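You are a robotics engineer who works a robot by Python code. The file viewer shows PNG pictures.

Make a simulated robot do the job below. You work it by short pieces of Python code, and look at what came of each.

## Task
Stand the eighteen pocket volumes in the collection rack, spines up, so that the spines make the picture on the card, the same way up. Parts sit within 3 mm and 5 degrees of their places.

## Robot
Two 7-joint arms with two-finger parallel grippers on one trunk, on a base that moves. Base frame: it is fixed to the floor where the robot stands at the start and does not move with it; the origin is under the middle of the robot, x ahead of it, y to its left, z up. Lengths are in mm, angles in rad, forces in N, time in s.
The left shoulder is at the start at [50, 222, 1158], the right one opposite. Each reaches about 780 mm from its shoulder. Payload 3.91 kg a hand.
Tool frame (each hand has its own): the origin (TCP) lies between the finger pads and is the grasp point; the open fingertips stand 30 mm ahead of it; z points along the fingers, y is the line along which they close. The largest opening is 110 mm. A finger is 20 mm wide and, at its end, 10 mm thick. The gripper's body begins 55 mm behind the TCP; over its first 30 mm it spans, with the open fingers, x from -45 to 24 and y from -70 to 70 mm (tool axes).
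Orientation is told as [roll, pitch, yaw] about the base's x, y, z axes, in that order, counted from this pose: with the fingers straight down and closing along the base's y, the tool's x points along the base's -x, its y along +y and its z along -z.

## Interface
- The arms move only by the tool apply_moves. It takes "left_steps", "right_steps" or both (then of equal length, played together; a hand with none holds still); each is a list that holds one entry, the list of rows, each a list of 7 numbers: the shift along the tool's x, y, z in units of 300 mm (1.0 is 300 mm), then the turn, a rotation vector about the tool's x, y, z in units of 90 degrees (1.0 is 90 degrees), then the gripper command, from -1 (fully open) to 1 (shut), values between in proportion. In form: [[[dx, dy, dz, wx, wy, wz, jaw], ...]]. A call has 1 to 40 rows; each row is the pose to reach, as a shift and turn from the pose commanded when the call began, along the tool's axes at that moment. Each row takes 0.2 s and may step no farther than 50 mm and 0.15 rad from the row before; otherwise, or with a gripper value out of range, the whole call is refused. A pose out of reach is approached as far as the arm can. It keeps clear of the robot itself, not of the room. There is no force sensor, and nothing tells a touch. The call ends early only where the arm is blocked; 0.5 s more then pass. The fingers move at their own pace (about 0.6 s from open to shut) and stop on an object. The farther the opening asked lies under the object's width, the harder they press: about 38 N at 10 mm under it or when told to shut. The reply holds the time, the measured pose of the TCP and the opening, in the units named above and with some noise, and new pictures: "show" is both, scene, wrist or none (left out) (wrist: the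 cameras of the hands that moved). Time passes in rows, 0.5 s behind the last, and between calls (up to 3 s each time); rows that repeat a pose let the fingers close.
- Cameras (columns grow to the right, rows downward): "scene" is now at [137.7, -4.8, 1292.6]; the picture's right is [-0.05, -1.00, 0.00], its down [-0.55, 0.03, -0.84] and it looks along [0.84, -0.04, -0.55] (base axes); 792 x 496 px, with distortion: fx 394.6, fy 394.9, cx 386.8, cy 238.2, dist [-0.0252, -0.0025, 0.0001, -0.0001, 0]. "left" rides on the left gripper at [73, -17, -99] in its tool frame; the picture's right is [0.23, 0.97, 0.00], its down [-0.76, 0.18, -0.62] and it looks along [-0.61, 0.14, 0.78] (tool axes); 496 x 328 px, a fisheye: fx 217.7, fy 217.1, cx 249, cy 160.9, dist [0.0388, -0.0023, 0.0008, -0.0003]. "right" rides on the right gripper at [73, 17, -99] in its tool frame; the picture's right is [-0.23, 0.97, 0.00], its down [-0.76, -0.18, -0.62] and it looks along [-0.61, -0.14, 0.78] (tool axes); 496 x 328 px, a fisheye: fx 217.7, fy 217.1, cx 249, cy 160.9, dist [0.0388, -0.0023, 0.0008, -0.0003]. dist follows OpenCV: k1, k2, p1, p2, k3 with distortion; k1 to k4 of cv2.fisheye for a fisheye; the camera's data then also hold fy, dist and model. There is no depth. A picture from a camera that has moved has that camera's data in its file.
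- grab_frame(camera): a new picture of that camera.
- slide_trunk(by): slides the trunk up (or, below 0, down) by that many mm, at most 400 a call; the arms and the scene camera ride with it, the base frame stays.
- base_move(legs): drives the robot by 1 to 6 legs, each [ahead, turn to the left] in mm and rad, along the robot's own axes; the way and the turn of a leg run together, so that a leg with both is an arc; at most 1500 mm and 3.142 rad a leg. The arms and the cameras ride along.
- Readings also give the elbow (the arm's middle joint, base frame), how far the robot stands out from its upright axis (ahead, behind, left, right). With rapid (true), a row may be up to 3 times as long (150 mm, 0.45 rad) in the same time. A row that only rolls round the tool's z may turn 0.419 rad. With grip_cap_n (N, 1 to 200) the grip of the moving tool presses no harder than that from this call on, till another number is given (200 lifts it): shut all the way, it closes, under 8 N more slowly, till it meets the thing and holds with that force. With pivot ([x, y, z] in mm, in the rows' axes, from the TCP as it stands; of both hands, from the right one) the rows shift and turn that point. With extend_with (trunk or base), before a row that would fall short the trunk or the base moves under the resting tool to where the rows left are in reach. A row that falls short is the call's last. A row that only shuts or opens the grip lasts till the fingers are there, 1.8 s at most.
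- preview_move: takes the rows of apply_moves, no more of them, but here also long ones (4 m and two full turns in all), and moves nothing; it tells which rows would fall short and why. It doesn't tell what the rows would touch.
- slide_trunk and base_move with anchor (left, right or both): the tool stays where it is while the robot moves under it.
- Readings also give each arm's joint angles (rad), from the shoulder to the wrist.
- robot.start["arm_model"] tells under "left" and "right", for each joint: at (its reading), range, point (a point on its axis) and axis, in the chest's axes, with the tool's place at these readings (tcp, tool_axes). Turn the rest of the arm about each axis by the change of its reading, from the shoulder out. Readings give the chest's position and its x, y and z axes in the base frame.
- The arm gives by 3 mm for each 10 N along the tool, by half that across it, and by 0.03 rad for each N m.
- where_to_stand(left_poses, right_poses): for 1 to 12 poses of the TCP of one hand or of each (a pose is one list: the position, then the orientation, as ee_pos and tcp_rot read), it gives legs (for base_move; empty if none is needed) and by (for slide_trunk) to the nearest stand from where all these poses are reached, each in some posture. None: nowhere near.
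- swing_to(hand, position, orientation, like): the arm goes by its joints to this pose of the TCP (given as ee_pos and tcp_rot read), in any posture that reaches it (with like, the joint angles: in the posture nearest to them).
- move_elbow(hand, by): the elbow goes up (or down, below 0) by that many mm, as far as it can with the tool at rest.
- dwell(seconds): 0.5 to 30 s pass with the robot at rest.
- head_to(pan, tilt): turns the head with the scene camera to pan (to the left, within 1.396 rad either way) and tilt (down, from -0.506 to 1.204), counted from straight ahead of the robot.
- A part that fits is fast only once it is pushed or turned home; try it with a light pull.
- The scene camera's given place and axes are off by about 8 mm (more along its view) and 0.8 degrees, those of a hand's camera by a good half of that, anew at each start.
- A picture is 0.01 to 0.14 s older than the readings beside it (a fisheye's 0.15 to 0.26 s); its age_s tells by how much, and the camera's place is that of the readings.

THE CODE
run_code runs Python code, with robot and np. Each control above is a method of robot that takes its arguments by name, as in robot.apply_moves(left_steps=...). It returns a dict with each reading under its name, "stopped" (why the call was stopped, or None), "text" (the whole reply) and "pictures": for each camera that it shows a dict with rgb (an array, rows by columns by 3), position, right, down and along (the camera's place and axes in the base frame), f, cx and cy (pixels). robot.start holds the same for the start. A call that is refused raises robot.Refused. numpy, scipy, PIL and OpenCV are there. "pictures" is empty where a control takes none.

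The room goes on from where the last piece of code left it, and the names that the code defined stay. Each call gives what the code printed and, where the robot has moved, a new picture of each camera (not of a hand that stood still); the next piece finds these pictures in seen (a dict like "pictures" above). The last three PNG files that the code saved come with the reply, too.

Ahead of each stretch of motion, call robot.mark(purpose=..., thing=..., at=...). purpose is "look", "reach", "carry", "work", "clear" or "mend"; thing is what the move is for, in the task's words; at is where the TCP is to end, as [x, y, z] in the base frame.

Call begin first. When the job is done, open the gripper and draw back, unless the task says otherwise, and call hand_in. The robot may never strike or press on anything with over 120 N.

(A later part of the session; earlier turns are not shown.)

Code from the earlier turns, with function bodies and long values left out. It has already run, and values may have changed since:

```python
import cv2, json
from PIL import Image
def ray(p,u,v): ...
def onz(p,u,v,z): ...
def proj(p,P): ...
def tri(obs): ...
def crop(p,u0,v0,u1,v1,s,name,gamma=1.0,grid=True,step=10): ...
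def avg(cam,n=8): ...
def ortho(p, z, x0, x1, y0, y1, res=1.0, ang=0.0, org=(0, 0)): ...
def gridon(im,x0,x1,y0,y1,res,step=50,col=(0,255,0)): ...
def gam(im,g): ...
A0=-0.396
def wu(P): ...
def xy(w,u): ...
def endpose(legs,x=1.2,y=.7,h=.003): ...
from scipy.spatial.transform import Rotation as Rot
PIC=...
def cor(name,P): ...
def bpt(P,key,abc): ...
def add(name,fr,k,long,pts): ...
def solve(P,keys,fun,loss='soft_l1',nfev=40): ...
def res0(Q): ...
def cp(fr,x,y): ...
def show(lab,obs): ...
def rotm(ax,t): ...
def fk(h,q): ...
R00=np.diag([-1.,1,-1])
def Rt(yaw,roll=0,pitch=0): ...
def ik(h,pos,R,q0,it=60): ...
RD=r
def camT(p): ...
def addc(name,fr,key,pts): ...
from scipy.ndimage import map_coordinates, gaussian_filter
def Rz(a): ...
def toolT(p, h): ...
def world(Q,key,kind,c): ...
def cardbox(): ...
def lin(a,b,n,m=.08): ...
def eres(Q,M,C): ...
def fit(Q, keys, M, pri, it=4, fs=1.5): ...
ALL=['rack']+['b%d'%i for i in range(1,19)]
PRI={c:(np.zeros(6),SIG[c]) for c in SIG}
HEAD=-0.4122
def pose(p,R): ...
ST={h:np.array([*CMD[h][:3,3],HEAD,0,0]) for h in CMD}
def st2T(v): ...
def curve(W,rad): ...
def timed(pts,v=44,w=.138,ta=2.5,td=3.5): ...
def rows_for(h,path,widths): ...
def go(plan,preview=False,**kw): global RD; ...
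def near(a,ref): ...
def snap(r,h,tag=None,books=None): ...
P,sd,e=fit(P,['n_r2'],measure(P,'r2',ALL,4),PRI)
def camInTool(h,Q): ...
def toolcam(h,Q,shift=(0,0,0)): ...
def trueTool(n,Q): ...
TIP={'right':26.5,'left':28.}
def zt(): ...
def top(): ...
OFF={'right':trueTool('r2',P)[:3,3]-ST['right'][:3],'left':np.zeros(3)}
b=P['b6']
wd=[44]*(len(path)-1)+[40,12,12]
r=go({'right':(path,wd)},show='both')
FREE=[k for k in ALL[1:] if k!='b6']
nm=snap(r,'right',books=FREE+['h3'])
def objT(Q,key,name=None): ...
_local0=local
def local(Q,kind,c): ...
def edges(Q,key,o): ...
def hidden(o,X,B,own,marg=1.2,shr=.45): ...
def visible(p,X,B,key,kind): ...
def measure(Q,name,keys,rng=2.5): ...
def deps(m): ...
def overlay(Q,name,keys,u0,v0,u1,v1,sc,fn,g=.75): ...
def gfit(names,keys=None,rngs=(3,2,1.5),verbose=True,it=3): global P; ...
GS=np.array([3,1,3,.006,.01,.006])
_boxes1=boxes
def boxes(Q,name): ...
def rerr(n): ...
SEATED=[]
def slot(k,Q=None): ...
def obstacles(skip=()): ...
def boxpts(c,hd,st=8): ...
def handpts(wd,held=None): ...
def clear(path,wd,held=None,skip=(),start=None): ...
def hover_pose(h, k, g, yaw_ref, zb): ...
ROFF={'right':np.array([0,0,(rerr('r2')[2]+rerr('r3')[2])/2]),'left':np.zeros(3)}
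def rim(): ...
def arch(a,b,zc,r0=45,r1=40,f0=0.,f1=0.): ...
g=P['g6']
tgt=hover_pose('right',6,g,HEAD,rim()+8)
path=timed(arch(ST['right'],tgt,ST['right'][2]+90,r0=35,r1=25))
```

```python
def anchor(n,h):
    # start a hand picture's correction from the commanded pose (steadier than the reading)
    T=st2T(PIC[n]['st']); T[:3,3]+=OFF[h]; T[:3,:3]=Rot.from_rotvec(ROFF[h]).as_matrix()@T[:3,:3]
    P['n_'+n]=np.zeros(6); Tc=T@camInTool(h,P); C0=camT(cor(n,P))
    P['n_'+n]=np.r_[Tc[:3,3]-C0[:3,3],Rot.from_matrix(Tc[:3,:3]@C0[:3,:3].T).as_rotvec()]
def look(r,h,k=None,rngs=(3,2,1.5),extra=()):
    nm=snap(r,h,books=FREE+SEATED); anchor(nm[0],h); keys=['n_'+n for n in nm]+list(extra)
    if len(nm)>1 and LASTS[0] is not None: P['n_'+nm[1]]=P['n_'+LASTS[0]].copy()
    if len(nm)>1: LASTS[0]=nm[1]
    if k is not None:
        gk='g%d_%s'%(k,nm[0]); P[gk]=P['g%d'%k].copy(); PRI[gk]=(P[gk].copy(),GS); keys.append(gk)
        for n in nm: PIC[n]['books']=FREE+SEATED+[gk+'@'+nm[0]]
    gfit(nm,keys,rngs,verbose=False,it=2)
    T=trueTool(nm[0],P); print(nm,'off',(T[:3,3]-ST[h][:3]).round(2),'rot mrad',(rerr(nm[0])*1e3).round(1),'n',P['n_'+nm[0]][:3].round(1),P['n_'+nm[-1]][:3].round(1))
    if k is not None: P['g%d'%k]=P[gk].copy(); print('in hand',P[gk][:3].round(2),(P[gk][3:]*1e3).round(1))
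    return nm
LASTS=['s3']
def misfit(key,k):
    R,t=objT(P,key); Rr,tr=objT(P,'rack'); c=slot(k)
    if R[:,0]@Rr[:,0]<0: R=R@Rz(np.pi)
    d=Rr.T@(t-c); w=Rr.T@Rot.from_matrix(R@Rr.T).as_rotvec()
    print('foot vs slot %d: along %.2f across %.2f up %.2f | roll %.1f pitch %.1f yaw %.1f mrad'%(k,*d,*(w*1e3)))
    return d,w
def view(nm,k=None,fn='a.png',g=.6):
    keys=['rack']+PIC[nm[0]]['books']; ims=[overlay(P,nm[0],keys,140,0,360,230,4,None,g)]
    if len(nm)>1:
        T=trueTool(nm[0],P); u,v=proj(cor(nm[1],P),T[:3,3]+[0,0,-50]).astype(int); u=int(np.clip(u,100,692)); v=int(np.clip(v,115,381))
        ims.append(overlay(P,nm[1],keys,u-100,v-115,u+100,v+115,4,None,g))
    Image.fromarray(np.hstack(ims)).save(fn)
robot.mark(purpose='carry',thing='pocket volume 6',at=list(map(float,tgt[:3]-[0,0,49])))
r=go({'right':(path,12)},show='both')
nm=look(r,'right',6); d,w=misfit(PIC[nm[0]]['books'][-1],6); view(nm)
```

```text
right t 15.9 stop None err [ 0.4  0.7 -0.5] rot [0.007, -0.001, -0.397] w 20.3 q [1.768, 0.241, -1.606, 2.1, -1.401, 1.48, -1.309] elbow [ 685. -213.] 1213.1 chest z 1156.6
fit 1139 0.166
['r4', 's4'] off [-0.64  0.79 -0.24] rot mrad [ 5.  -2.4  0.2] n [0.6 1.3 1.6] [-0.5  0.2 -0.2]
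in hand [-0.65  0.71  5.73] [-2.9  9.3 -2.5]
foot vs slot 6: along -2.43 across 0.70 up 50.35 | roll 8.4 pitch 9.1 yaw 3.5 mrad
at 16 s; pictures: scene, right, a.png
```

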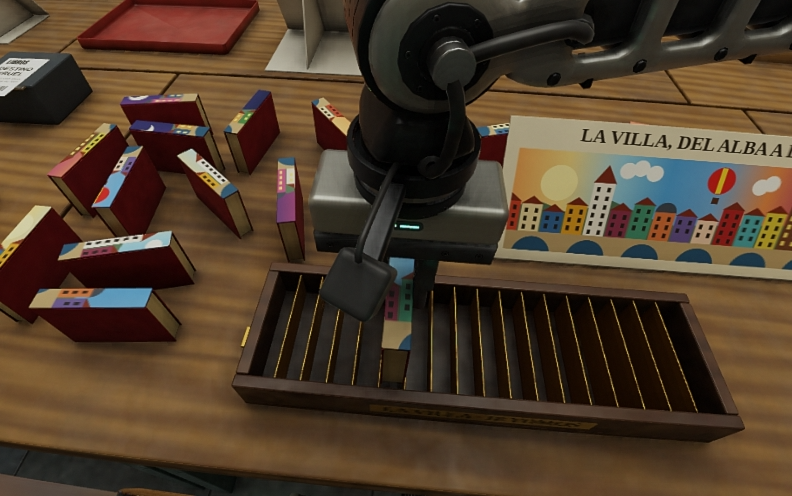

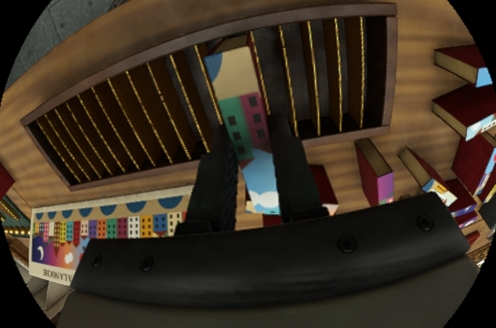

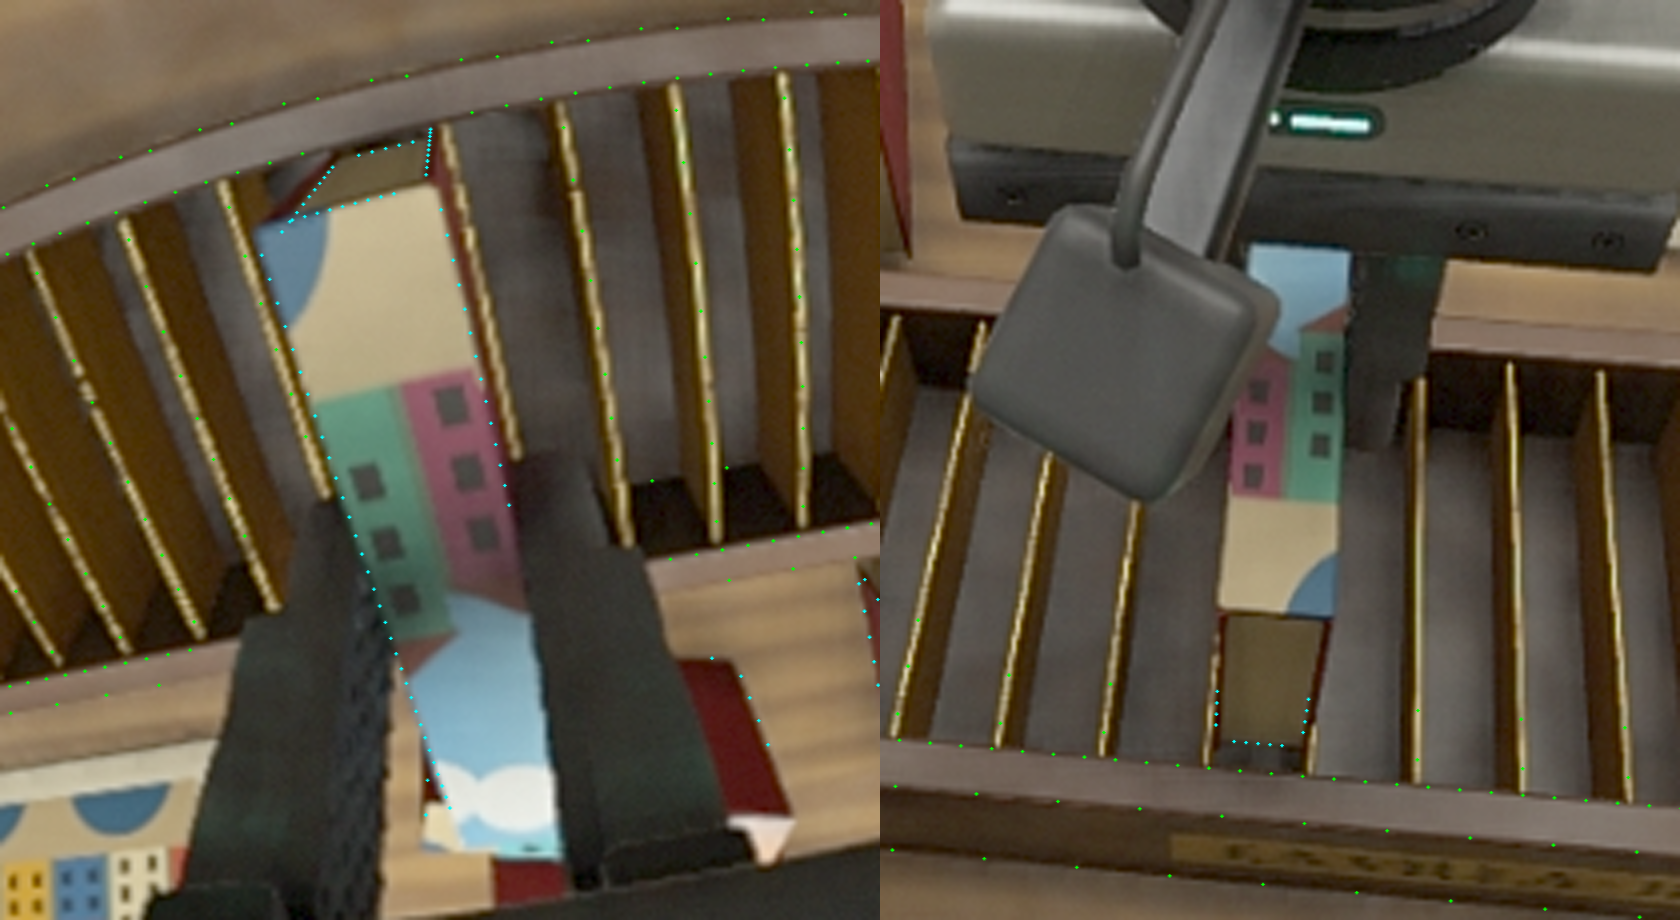

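```python
BODY={'right':np.array([(0,330),(60,300),(86,236),(150,235),(230,230),(300,219),(380,202),(438,190),(475,248),(496,248)]),
      'left':np.array([(0,330),(55,215),(90,170),(150,180),(230,190),(320,201),(385,209),(412,222),(432,268),(496,330)])}
def boxes(Q,name):
    p=PIC[name]; hs=p.get('hands',{}); p['hands']={}; B=_boxes1(Q,name); p['hands']=hs
    for h,(T,wd) in hs.items():
        m=1.5
        if h==p['cam']: T=trueTool(name,Q); m=-.3
        elif 'st' in p and name[0]=='s' and (h[0]+name[1:]) in PIC: T=trueTool(h[0]+name[1:],Q); m=0.3
        R=T[:3,:3];t=T[:3,3]
        for sg in(1,-1):
            B.append(('hand',t+R@[0,sg*(wd/2+5.5),14],R,np.array([10.5+m,5+m,14+m])))
            B.append(('hand',t+R@[0,sg*(wd/2+8.5),-28],R,np.array([11+m,8+m,35+m])))
        if h!=p['cam']:
            B.append(('hand',t+R@[-10,0,-95],R,np.array([36+m,66+m,38+m]))); B.append(('hand',t+R@[0,0,-190],R,np.array([50,50,70.])))
            Tc=T@camInTool(h,Q); B.append(('hand',Tc[:3,3]-Tc[:3,2]*12,Tc[:3,:3],np.array([23,23,14.])))
            B.append(('hand',t+R@[55,0,-130],R,np.array([28,18,18.])))
    return B
def visible(p,X,B,key,kind):
    if kind[:2]=='pg': B=[b for b in B if b[0]!=key]
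    ok=~hidden(p['position'],X,B,key)&((X-p['position'])@p['along']>30)
    if p['cam'] in BODY:
        uv=proj(p,X); ok&=uv[:,1]<np.interp(uv[:,0],*BODY[p['cam']].T)-3
    return ok
PRI['pg']=(np.array([1.5,2,2.]),1.0)
sd=gfit(list(PIC))
for n in('r2','r3','r4'): print(n,trueTool(n,P)[:3,3]-PIC[n]['st'][:3],rerr(n)*1e3,np.array(PIC[n]['rd']['right_tcp_rot'])-[0,0,PIC[n]['st'][3]])
d,w=misfit(PIC['r4']['books'][-1],6); view(nm)
```

```text
fit 9347 0.151
scene [-1.436 11.607 -9.068  0.016  0.016 -0.009] [0.761 0.985 1.107 0.001 0.001 0.001]
left [-0.542  4.355 -1.465 -0.006 -0.003  0.   ] [1.042 1.229 1.226 0.001 0.001 0.001]
right [-1.239 -0.448  9.039 -0.002 -0.001 -0.002] [0.505 0.879 1.031 0.001 0.001 0.001]
zt [862.75] [1.251]
dim [109.771  20.479  74.57 ] [0.174 0.043 0.125]
rdim [133.745 444.35   49.423] [0.209 0.674 0.105]
rin [113.935 421.566   3.024   8.513  23.363] [0.176 0.637 0.099 0.144 0.036]
bias [-0.053 -0.138] [0.009 0.01 ]
pg [1.213 1.866 2.344] [0.063 0.115 0.618]
g6 [-1.01   0.682  6.539 -0.001 -0.    -0.004] [0.604 0.482 1.212 0.002 0.002 0.002]
g6_r4 [-0.916  0.818  5.656 -0.002  0.002 -0.004] [0.604 0.483 1.217 0.002 0.002 0.002]
rack [ 575.924 -250.988   -0.397] [0.58  0.582 0.001]
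n_S0 [ 0.465  0.412 -0.027 -0.    -0.    -0.001] [0.567 0.5   0.46  0.001 0.001 0.001]
n_S1 [ 0.157 -0.238  0.365 -0.     0.    -0.   ] [0.645 0.614 0.45  0.001 0.001 0.001]
n_S2 [-0.589  0.142  0.207 -0.     0.001 -0.   ] [0.784 0.638 0.687 0.001 0.001 0.001]
n_R0 [ 0.151  0.038 -1.189  0.001 -0.    -0.   ] [0.681 0.657 0.586 0.001 0.001 0.001]
n_L0 [ 0.061 -0.449  0.764 -0.001  0.001 -0.   ] [0.764 0.754 0.721 0.001 0.001 0.001]
n_S3 [-0.242 -0.053 -0.122  0.    -0.     0.   ] [0.432 0.427 0.401 0.001 0.001 0.001]
n_R1 [ 0.086 -0.917 -1.013 -0.001 -0.001 -0.001] [0.579 0.546 0.499 0.001 0.001 0.001]
n_L1 [ 0.544  0.27  -0.203  0.    -0.001  0.   ] [0.768 0.738 0.717 0.001 0.001 0.001]
n_r2 [-0.105 -0.071  1.191  0.001  0.001  0.002] [0.642 0.617 0.489 0.001 0.001 0.001]
n_s2 [-0.207 -0.056 -0.086 -0.    -0.     0.   ] [0.432 0.428 0.401 0.001 0.001 0.001]
n_r3 [-0.157  0.147 -1.246  0.     0.001 -0.   ] [0.639 0.613 0.498 0.001 0.001 0.001]
n_s3 [-0.199 -0.003 -0.099 -0.    -0.     0.   ] [0.432 0.428 0.401 0.001 0.001 0.001]
n_r4 [0.339 0.768 1.537 0.001 0.    0.   ] [0.565 0.532 0.466 0.001 0.001 0.001]
n_s4 [-0.304  0.01  -0.078  0.    -0.     0.   ] [0.434 0.432 0.402 0.001 0.001 0.001]
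r2 [ 0.855 -0.075 -0.671] [ 1.394 -3.459 -1.471] [ 0.001  0.002 -0.003]
r3 [ 0.704  0.692 -1.201] [ 2.141 -0.684 -2.309] [-0.001  0.002 -0.006]
r4 [-0.904  0.236 -0.286] [ 5.123 -2.214  0.412] [ 0.007 -0.001 -0.001]
foot vs slot 6: along -1.71 across 0.73 up 50.77 | roll 7.9 pitch 1.5 yaw 5.5 mrad
at 16 s; pictures: a.png
```

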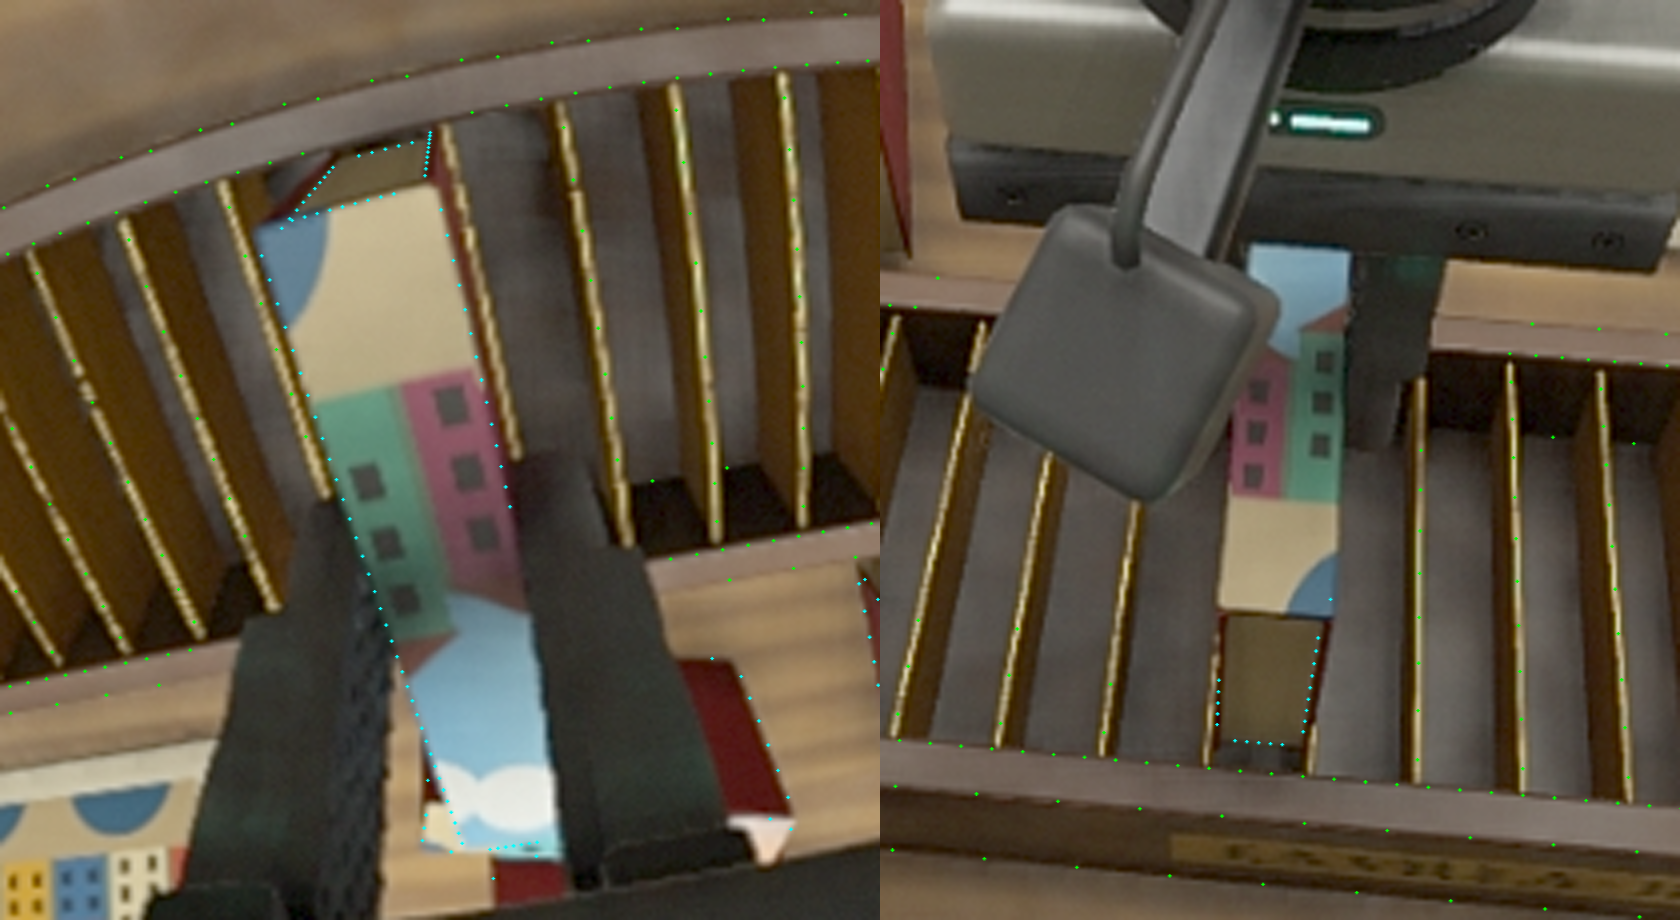

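```python
_boxes2=boxes
def boxes(Q,name):
    return [(k,c,R,np.array([16,16,11.]) if (k=='hand' and hd[0]==23) else hd) for k,c,R,hd in _boxes2(Q,name)]
def corrected(h,key,k,up,gain=1.0,rg=1.0):
    # commanded pose that takes the held volume's foot to 'up' mm above the slot's floor
    R,t=objT(P,key); Rr,tr=objT(P,'rack')
    if R[:,0]@Rr[:,0]<0: R=R@Rz(np.pi)
    w=Rot.from_matrix(Rr@R.T).as_rotvec()*rg; Rc=Rot.from_rotvec(w).as_matrix(); T=st2T(ST[h])
    d=slot(k)+[0,0,up]-t; d[:2]*=gain
    p=t+Rc@(T[:3,3]-t)+d
    return np.array([*p,ST[h][3]+w[2],ST[h][4]+w[0],ST[h][5]+w[1]])
def divup(): return P['rdim'][2]-P['rin'][2]-P['rin'][3]
gfit(nm,['n_r4','n_s4','g6_r4'],(1.5,),verbose=False); key=PIC['r4']['books'][-1]; misfit(key,6)
tgt=corrected('right',key,6,divup()+2.0); print(tgt-ST['right'],divup())
a=tgt.copy(); a[2]=ST['right'][2]-4
r=go({'right':(np.array([a,tgt]),12)},show='both')
nm=look(r,'right',6); d,w=misfit(PIC[nm[0]]['books'][-1],6); view(nm)
```

```text
fit 1378 0.165
foot vs slot 6: along -1.72 across 0.82 up 50.67 | roll 10.5 pitch 1.3 yaw 5.6 mrad
[  1.498  -0.602 -10.772  -0.006  -0.01    0.003] 37.886057434560406
right t 16.8 stop None err [ 0.  -1.1  0.2] rot [-0.011, -0.002, -0.402] w 20.3 q [1.754, 0.229, -1.632, 2.089, -1.424, 1.477, -1.306] elbow [ 684. -208.] 1210.9 chest z 1156.6
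fit 1352 0.169
['r5', 's5'] off [-0.2  -0.91 -1.01] rot mrad [ 1.   0.6 -1.5] n [ 0.4 -0.8  0.4] [-0.2 -0.2 -0. ]
in hand [-0.95  0.64  6.4 ] [-2.  -0.3 -2.7]
foot vs slot 6: along 1.20 across -1.47 up 38.53 | roll -7.7 pitch -0.6 yaw -3.4 mrad
at 17 s; pictures: scene, right, a.png
```

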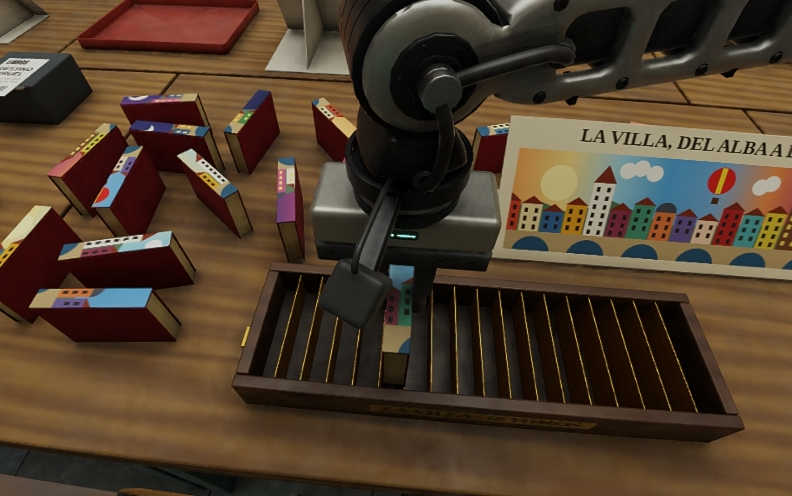

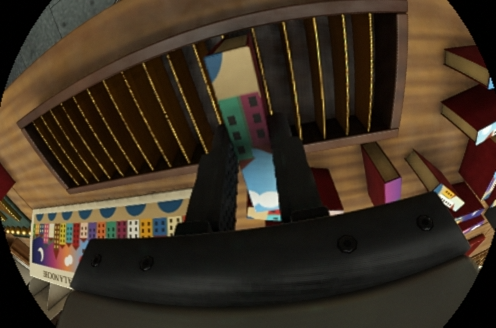

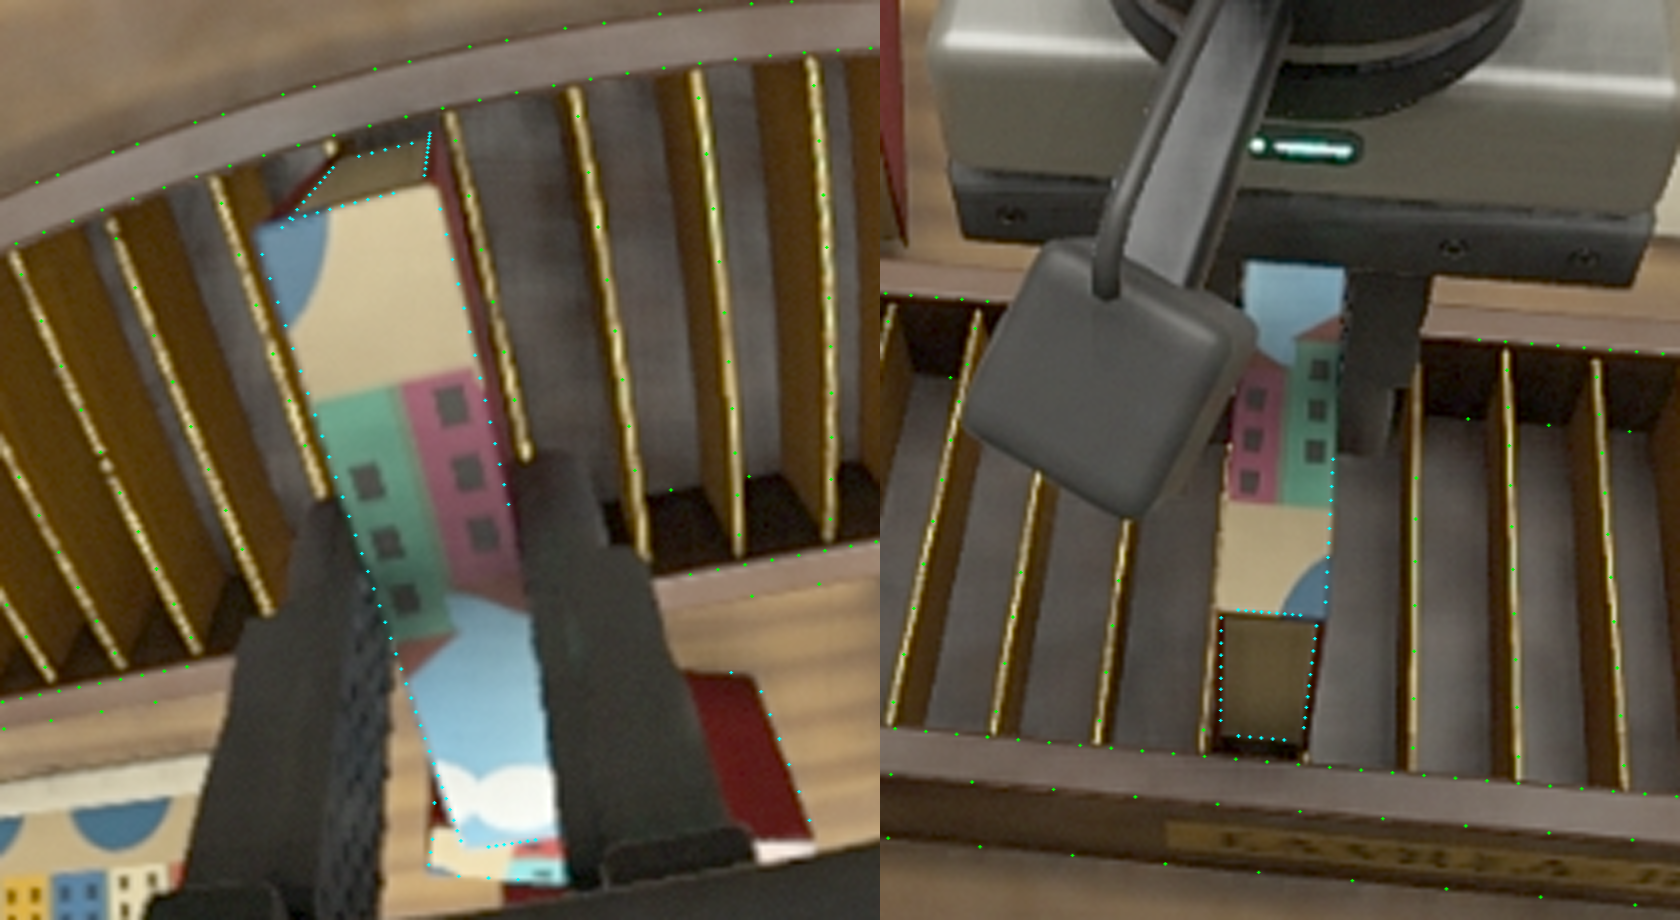

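```python
print([ (n,PIC[n]['age_s']) for n in('r4','s4','r5','s5')], seen['right']['age_s'], np.abs(seen['right']['rgb'].astype(int)-PIC['r5']['rgb']).mean())
def rest(h,t=0.5):
    global RD
    r=robot.dwell(seconds=t); r=dict(r); r['pictures']={c:robot.grab_frame(camera=c)['pictures'][c] for c in(h,'scene')}; RD=r
    print('t',r['clock'],(np.array(r[h+'_ee_pos'])-ST[h][:3]).round(1),r[h+'_tcp_rot'],r[h+'_joint angles'])
    return r
r=rest('right'); nm=look(r,'right',6,rngs=(2,1.5,1.5)); d,w=misfit(PIC[nm[0]]['books'][-1],6)
crop(PIC[nm[0]],205,15,285,75,10,'a.png',.5,step=5); crop(PIC[nm[1]],365,340,425,400,12,'b.png',.5,step=5)
```

```text
[('r4', 0.226), ('s4', 0.022), ('r5', 0.243), ('s5', 0.039)] 0.243 3.742382146603724
t 17.3 [ 0.1 -1.1 -0.1] [-0.008, -0.001, -0.402] [1.752, 0.23, -1.634, 2.091, -1.426, 1.475, -1.304]
fit 1354 0.163
['r6', 's6'] off [-0.04 -0.97 -2.24] rot mrad [ 2.8 -0.8 -1.7] n [ 0.5 -0.8 -0.6] [-0.2 -0.1 -0.1]
in hand [-0.96  0.68  6.18] [-2.7  1.  -2.2]
foot vs slot 6: along 1.33 across -1.20 up 37.51 | roll -4.9 pitch 0.0 yaw -4.1 mrad
at 17 s; pictures: scene, a.png, b.png
```

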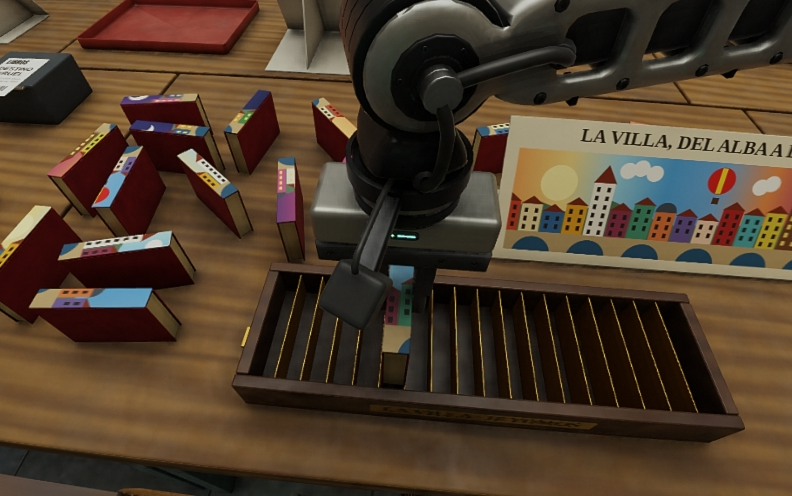

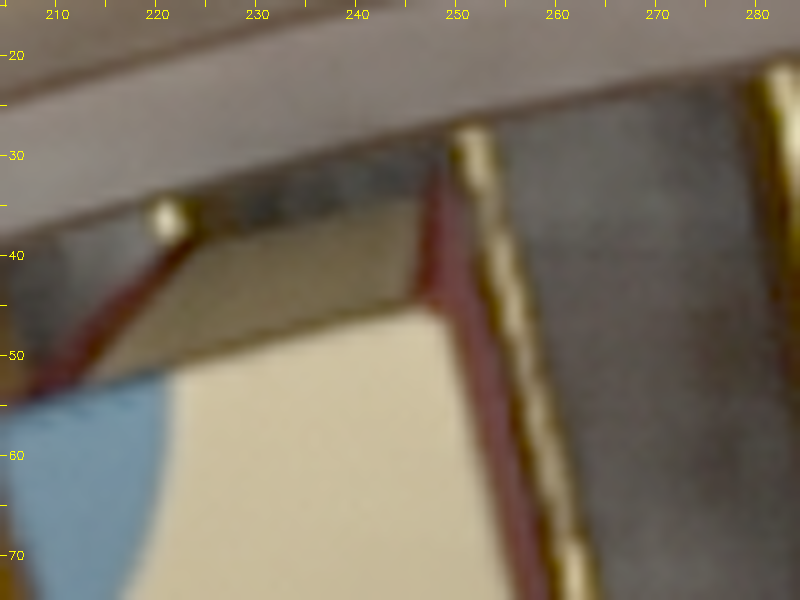

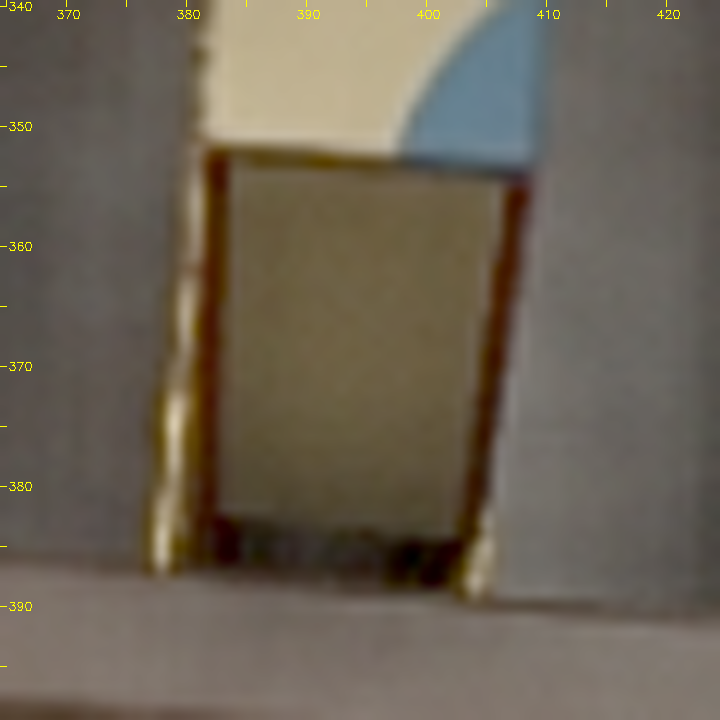

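```python
key=PIC[nm[0]]['books'][-1]
tgt=corrected('right',key,6,divup()-7,gain=.85,rg=.6); print(tgt-ST['right'])
a=tgt.copy(); a[2]=ST['right'][2]; b_=tgt.copy(); b_[2]=ST['right'][2]-2.5
r=go({'right':(np.array([a,b_,tgt,tgt]),12)},show='both')
nm=look(r,'right',6,rngs=(2,1.5,1.5)); d,w=misfit(PIC[nm[0]]['books'][-1],6); view(nm)
```

```text
[-0.743  1.155 -6.626  0.002  0.003 -0.001]
right t 18.2 stop None err [ 1.3 -0.8  6.1] rot [-0.016, -0.001, -0.4] w 20.3 q [1.752, 0.223, -1.634, 2.086, -1.424, 1.48, -1.304] elbow [ 684. -204.] 1210.2 chest z 1156.8
fit 1191 0.209
['r7', 's7'] off [ 0.57 -1.73  2.05] rot mrad [ 5.9  2.4 -3.6] n [-0.7 -1.7 -2.5] [-0.4 -0.1 -0.1]
in hand [-0.95  0.79  5.78] [-6.6  6.4 -1.7]
foot vs slot 6: along 0.31 across -0.12 up 35.58 | roll 3.6 pitch 9.6 yaw -4.2 mrad
at 18 s; pictures: scene, a.png
```

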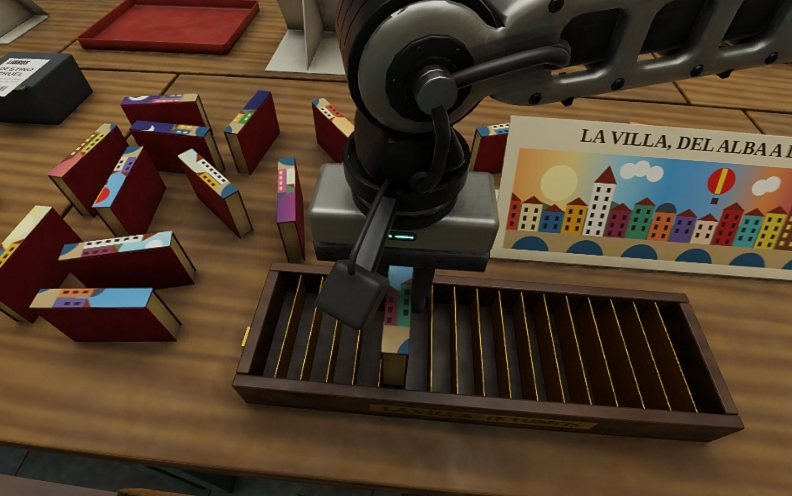

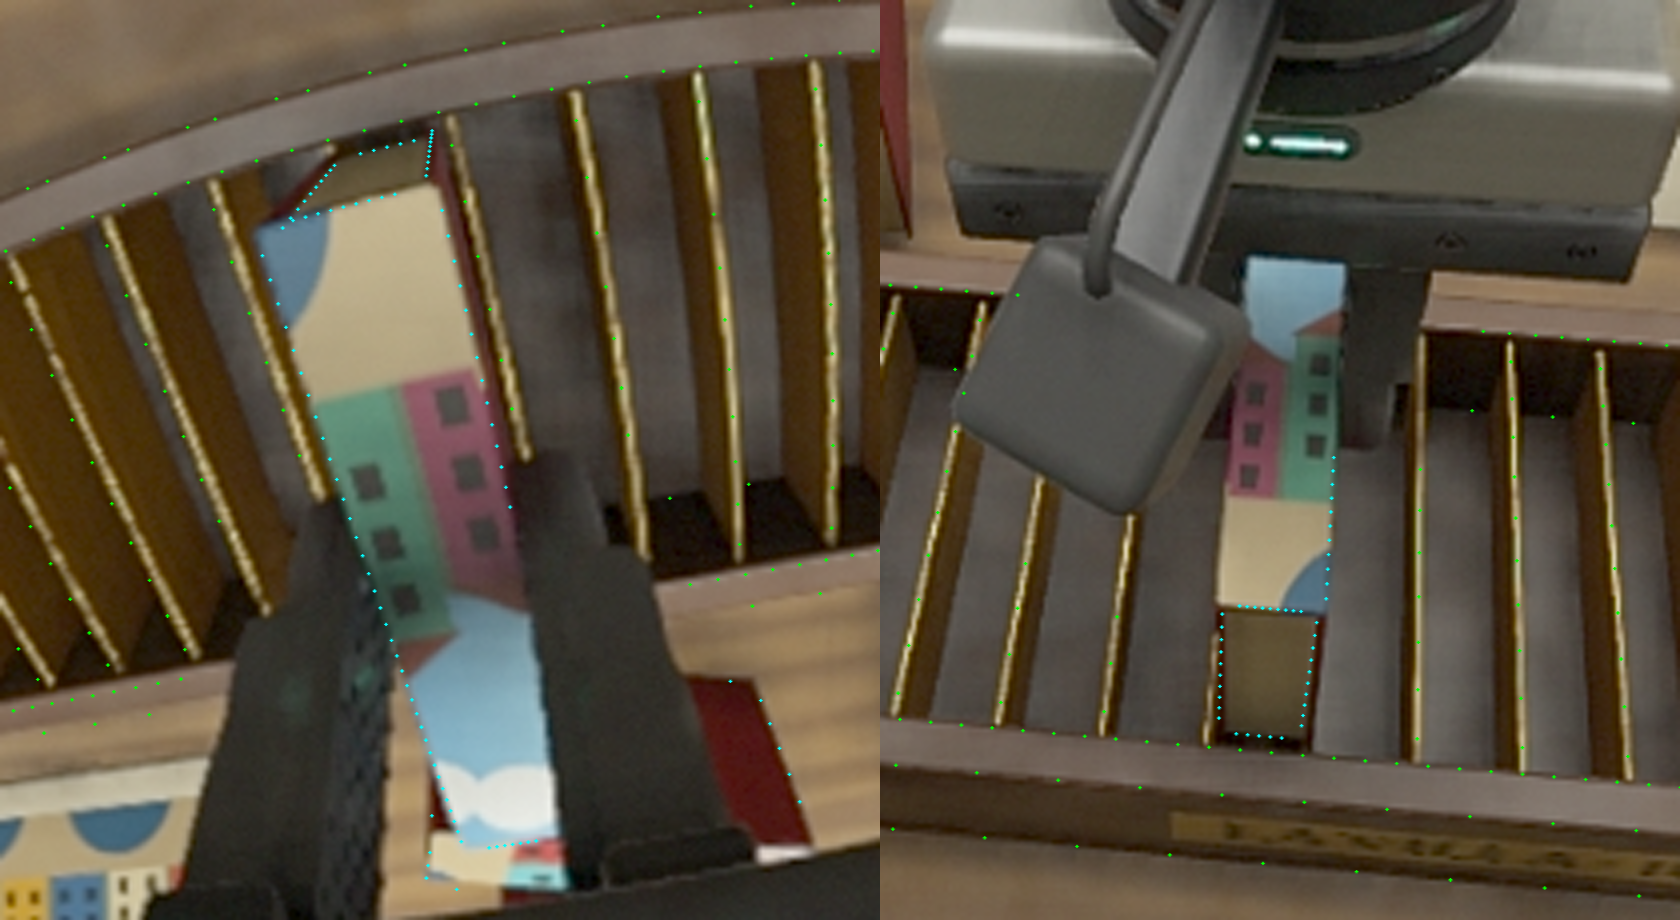

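```python
P['n_r7'][:]=0; P['g6_r7']=P['g6_r6'].copy(); PRI['g6_r7']=(P['g6_r6'].copy(),GS)
gfit(nm,['n_r7','n_s7','g6_r7'],(4,3,2,1.5,1.5),it=2); misfit(PIC['r7']['books'][-1],6); print(trueTool('r7',P)[:3,3]-ST['right'][:3],rerr('r7')*1e3)
crop(PIC[nm[0]],205,15,285,75,10,'a.png',.5,step=5); crop(PIC[nm[1]],365,340,425,400,12,'b.png',.5,step=5)
crop(PIC['S3'],420,275,520,320,14,'c.png',.55,step=5)
```

```text
fit 1339 0.162
n_r7 [-1.155 -0.701 -0.493  0.002 -0.002 -0.   ] [0.082 0.083 0.073 0.    0.    0.   ]
n_s7 [-0.285 -0.27  -0.082  0.    -0.     0.   ] [0.087 0.115 0.08  0.    0.    0.   ]
g6_r7 [-0.946  0.77   6.06  -0.001  0.003 -0.002] [0.055 0.045 0.138 0.002 0.001 0.001]
foot vs slot 6: along 0.33 across -1.30 up 37.65 | roll -11.1 pitch 3.1 yaw -3.3 mrad
[ 0.115 -1.559  4.398] [-3.481  2.483 -2.717]
at 18 s; pictures: a.png, b.png, c.png
```

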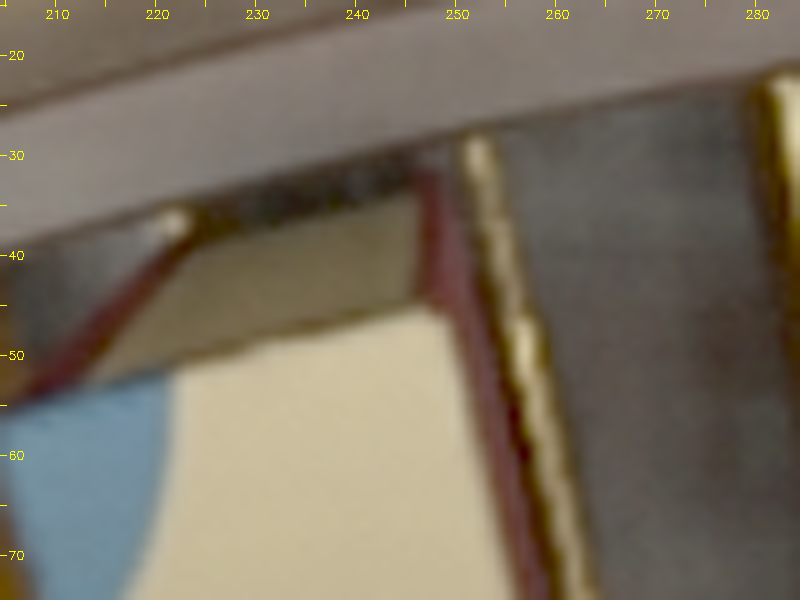

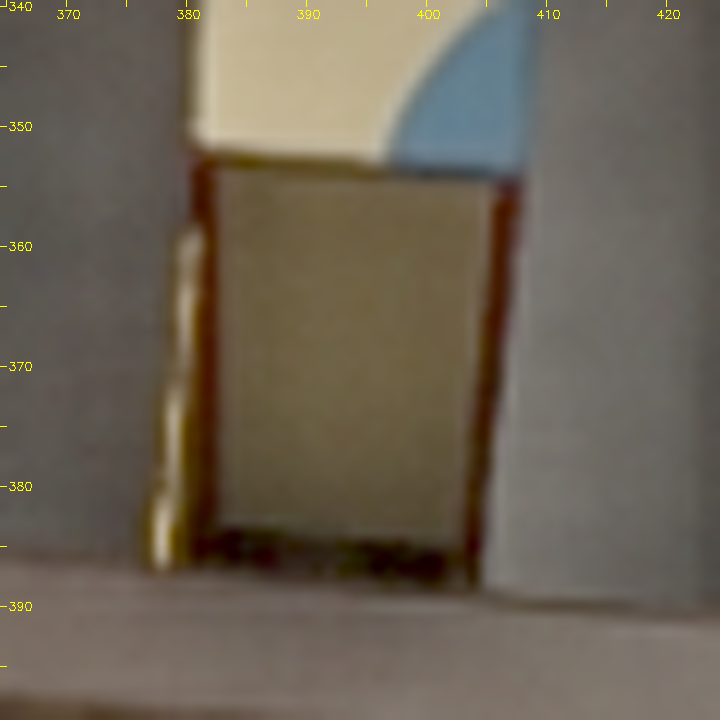

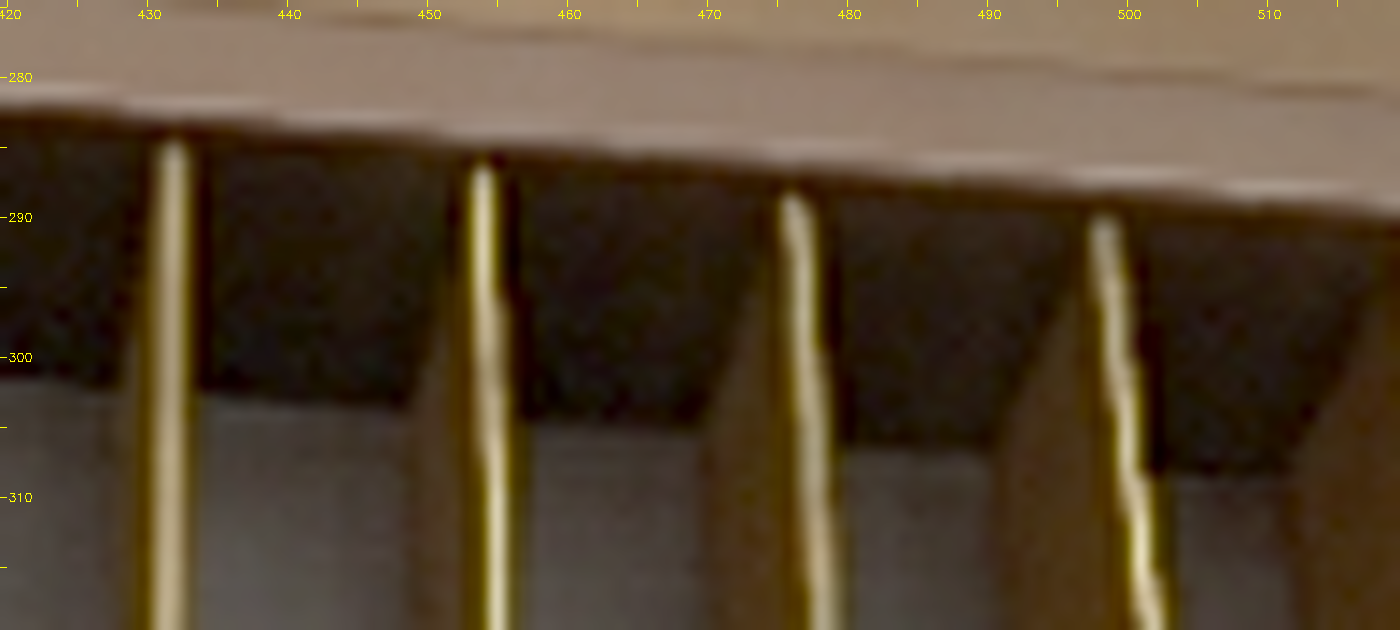

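```python
def look(r,h,k=None,rngs=(4,2.5,1.5,1.5),extra=()):
    nm=snap(r,h,books=FREE+SEATED); anchor(nm[0],h); keys=['n_'+n for n in nm]+list(extra)
    na=P['n_'+nm[0]]; P['n_'+nm[0]]=na*(.5 if np.abs(na[:3]).max()<3 else 0)
    if len(nm)>1: P['n_'+nm[1]]=P['n_'+LASTS[0]].copy(); LASTS[0]=nm[1]
    if k is not None:
        gk='g%d_%s'%(k,nm[0]); P[gk]=P['g%d'%k].copy(); PRI[gk]=(P[gk].copy(),GS); keys.append(gk)
        for n in nm: PIC[n]['books']=FREE+SEATED+[gk+'@'+nm[0]]
    gfit(nm,keys,rngs,verbose=False,it=2)
    T=trueTool(nm[0],P); print(nm,'off',(T[:3,3]-ST[h][:3]).round(2),'rot mrad',(rerr(nm[0])*1e3).round(1),'n',P['n_'+nm[0]][:3].round(1),P['n_'+nm[-1]][:3].round(1))
    if k is not None: P['g%d'%k]=P[gk].copy(); print('in hand',P[gk][:3].round(2),(P[gk][3:]*1e3).round(1))
    return nm
P['g6']=P['g6_r7'].copy()
tgt=ST['right'].copy(); tgt[2]+=11
robot.mark(purpose='mend',thing='pocket volume 6',at=list(map(float,tgt[:3])))
a=tgt.copy(); a[2]-=3
r=go({'right':(np.array([a,tgt,tgt,tgt]),12)},show='both')
nm=look(r,'right',6); d,w=misfit(PIC[nm[0]]['books'][-1],6)
crop(PIC[nm[0]],205,15,285,75,10,'a.png',.5,step=5); crop(PIC[nm[1]],365,340,425,400,12,'b.png',.5,step=5)
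```

```text
right t 19.1 stop None err [ 2.3 -1.6  1. ] rot [-0.01, -0.004, -0.403] w 20.3 q [1.761, 0.229, -1.621, 2.089, -1.412, 1.485, -1.304] elbow [ 682. -209.] 1210.7 chest z 1156.5
fit 1364 0.16
['r8', 's8'] off [ 0.2  -1.65 -1.33] rot mrad [-1.6 -0.1 -3. ] n [ 0.6 -1.4 -1.3] [-0.3 -0.  -0.1]
in hand [-1.03  0.72  6.33] [ 0.9  5.5 -1.5]
foot vs slot 6: along 0.49 across -1.29 up 42.65 | roll -9.8 pitch 3.6 yaw -3.7 mrad
at 19 s; pictures: scene, right, a.png, b.png
```

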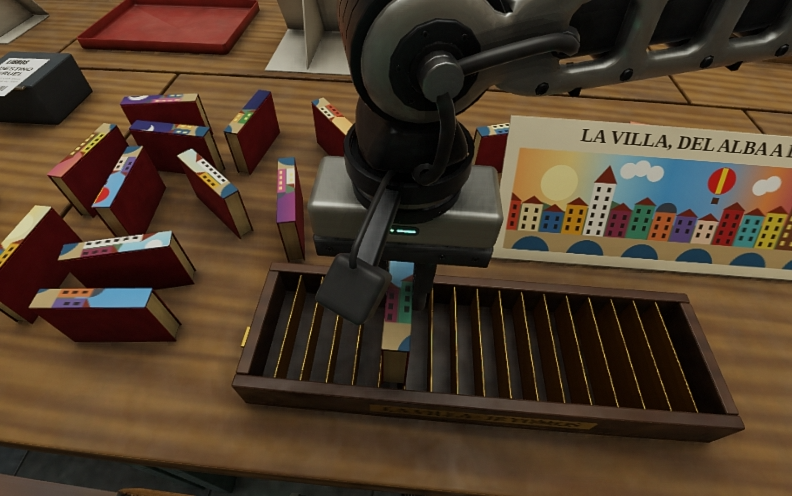

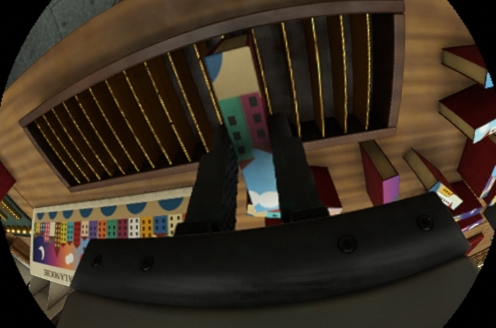

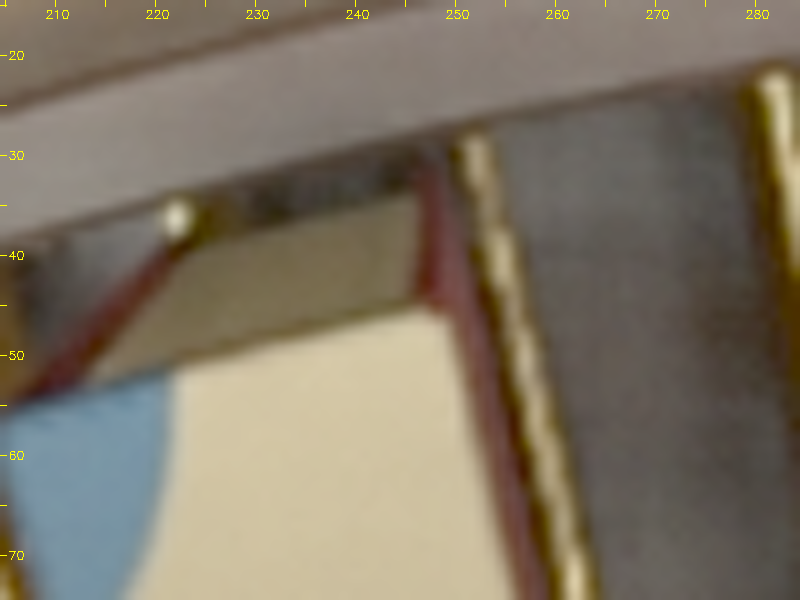

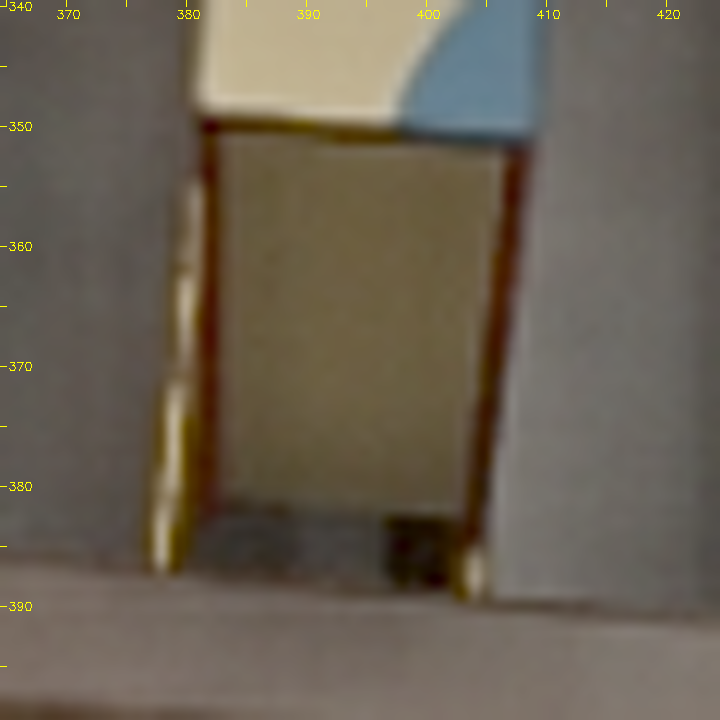

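```python
def across(d): return Rz(P['rack'][2])@np.array([0,d,0.])
def along(d): return Rz(P['rack'][2])@np.array([d,0,0.])
tgt=ST['right'].copy(); tgt[:3]+=across(.6)+along(-.4)+[0,0,-3.3]
robot.mark(purpose='carry',thing='pocket volume 6',at=list(map(float,tgt[:3]-[0,0,39])))
r=go({'right':(np.array([tgt,tgt,tgt]),12)},show='both')
nm=look(r,'right',6); d,w=misfit(PIC[nm[0]]['books'][-1],6)
```

```text
right t 19.8 stop None err [ 0.6 -1.4 -1.2] rot [-0.01, -0.002, -0.403] w 20.3 q [1.754, 0.225, -1.627, 2.091, -1.421, 1.48, -1.299] elbow [ 683. -208.] 1206.6 chest z 1156.6
fit 1337 0.164
['r9', 's9'] off [-0.21 -1.08 -1.54] rot mrad [-1.2  0.9 -3.7] n [-0.2 -0.9 -0.2] [-0.2  0.  -0.1]
in hand [-0.93  0.74  6.09] [-1.7  3.8 -1.4]
foot vs slot 6: along -0.56 across -0.11 up 39.37 | roll -7.2 pitch 2.9 yaw -4.5 mrad
at 20 s; pictures: scene, right
```

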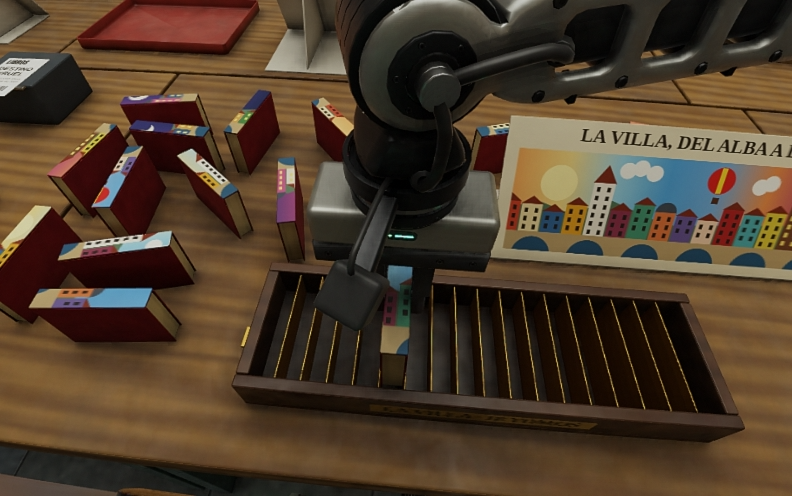

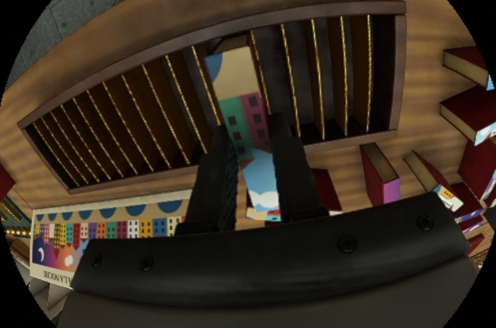

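```python
tgt=ST['right'].copy(); tgt[2]-=6.5; a=ST['right'].copy(); a[2]-=3
r=go({'right':(np.array([a,tgt]),12)},show='both')
nm=look(r,'right',6); key=PIC[nm[0]]['books'][-1]; d,w=misfit(key,6)
if d[2]<36:
    tgt=corrected('right',key,6,0.6,gain=.5,rg=.5); print(tgt-ST['right'])
    path=timed(curve([ST['right'],tgt],[]),v=20)
    r=go({'right':(path,12)},show='both')
    nm=look(r,'right',6); key=PIC[nm[0]]['books'][-1]; d,w=misfit(key,6); view(nm)
```

```text
right t 20.6 stop None err [ 0.3 -0.8  2.2] rot [-0.01, -0.002, -0.403] w 20.3 q [1.744, 0.223, -1.639, 2.091, -1.438, 1.471, -1.297] elbow [ 685. -204.] 1206.4 chest z 1156.6
fit 1320 0.163
['r10', 's10'] off [ 0.13 -1.02  1.21] rot mrad [-1.6 -0.3 -3.8] n [-1.3 -0.3  1.1] [-0.2 -0.1 -0.1]
in hand [-0.88  0.67  6.21] [-6.   4.   0.7]
foot vs slot 6: along -0.23 across 0.33 up 35.50 | roll -2.9 pitch 1.8 yaw -6.8 mrad
[ -0.071  -0.279 -34.902   0.003   0.001  -0.001]
right t 22.0 stop None err [1.4 0.1 2. ] rot [-0.01, -0.001, -0.395] w 20.3 q [1.682, 0.215, -1.71, 2.096, -1.532, 1.424, -1.288] elbow [ 689. -203.] 1186.3 chest z 1156.7
fit 1178 0.14
['r11', 's11'] off [-0.45 -0.92  0.41] rot mrad [-2.1  0.5 -6.4] n [ 0.6 -0.9 -0.9] [-0.2 -0.  -0.1]
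in hand [-0.87  0.71  5.88] [-4.7  4.4 -0.2]
foot vs slot 6: along -0.78 across -0.09 up 0.13 | roll -3.5 pitch 1.9 yaw -5.1 mrad
at 22 s; pictures: scene, right, a.png
```

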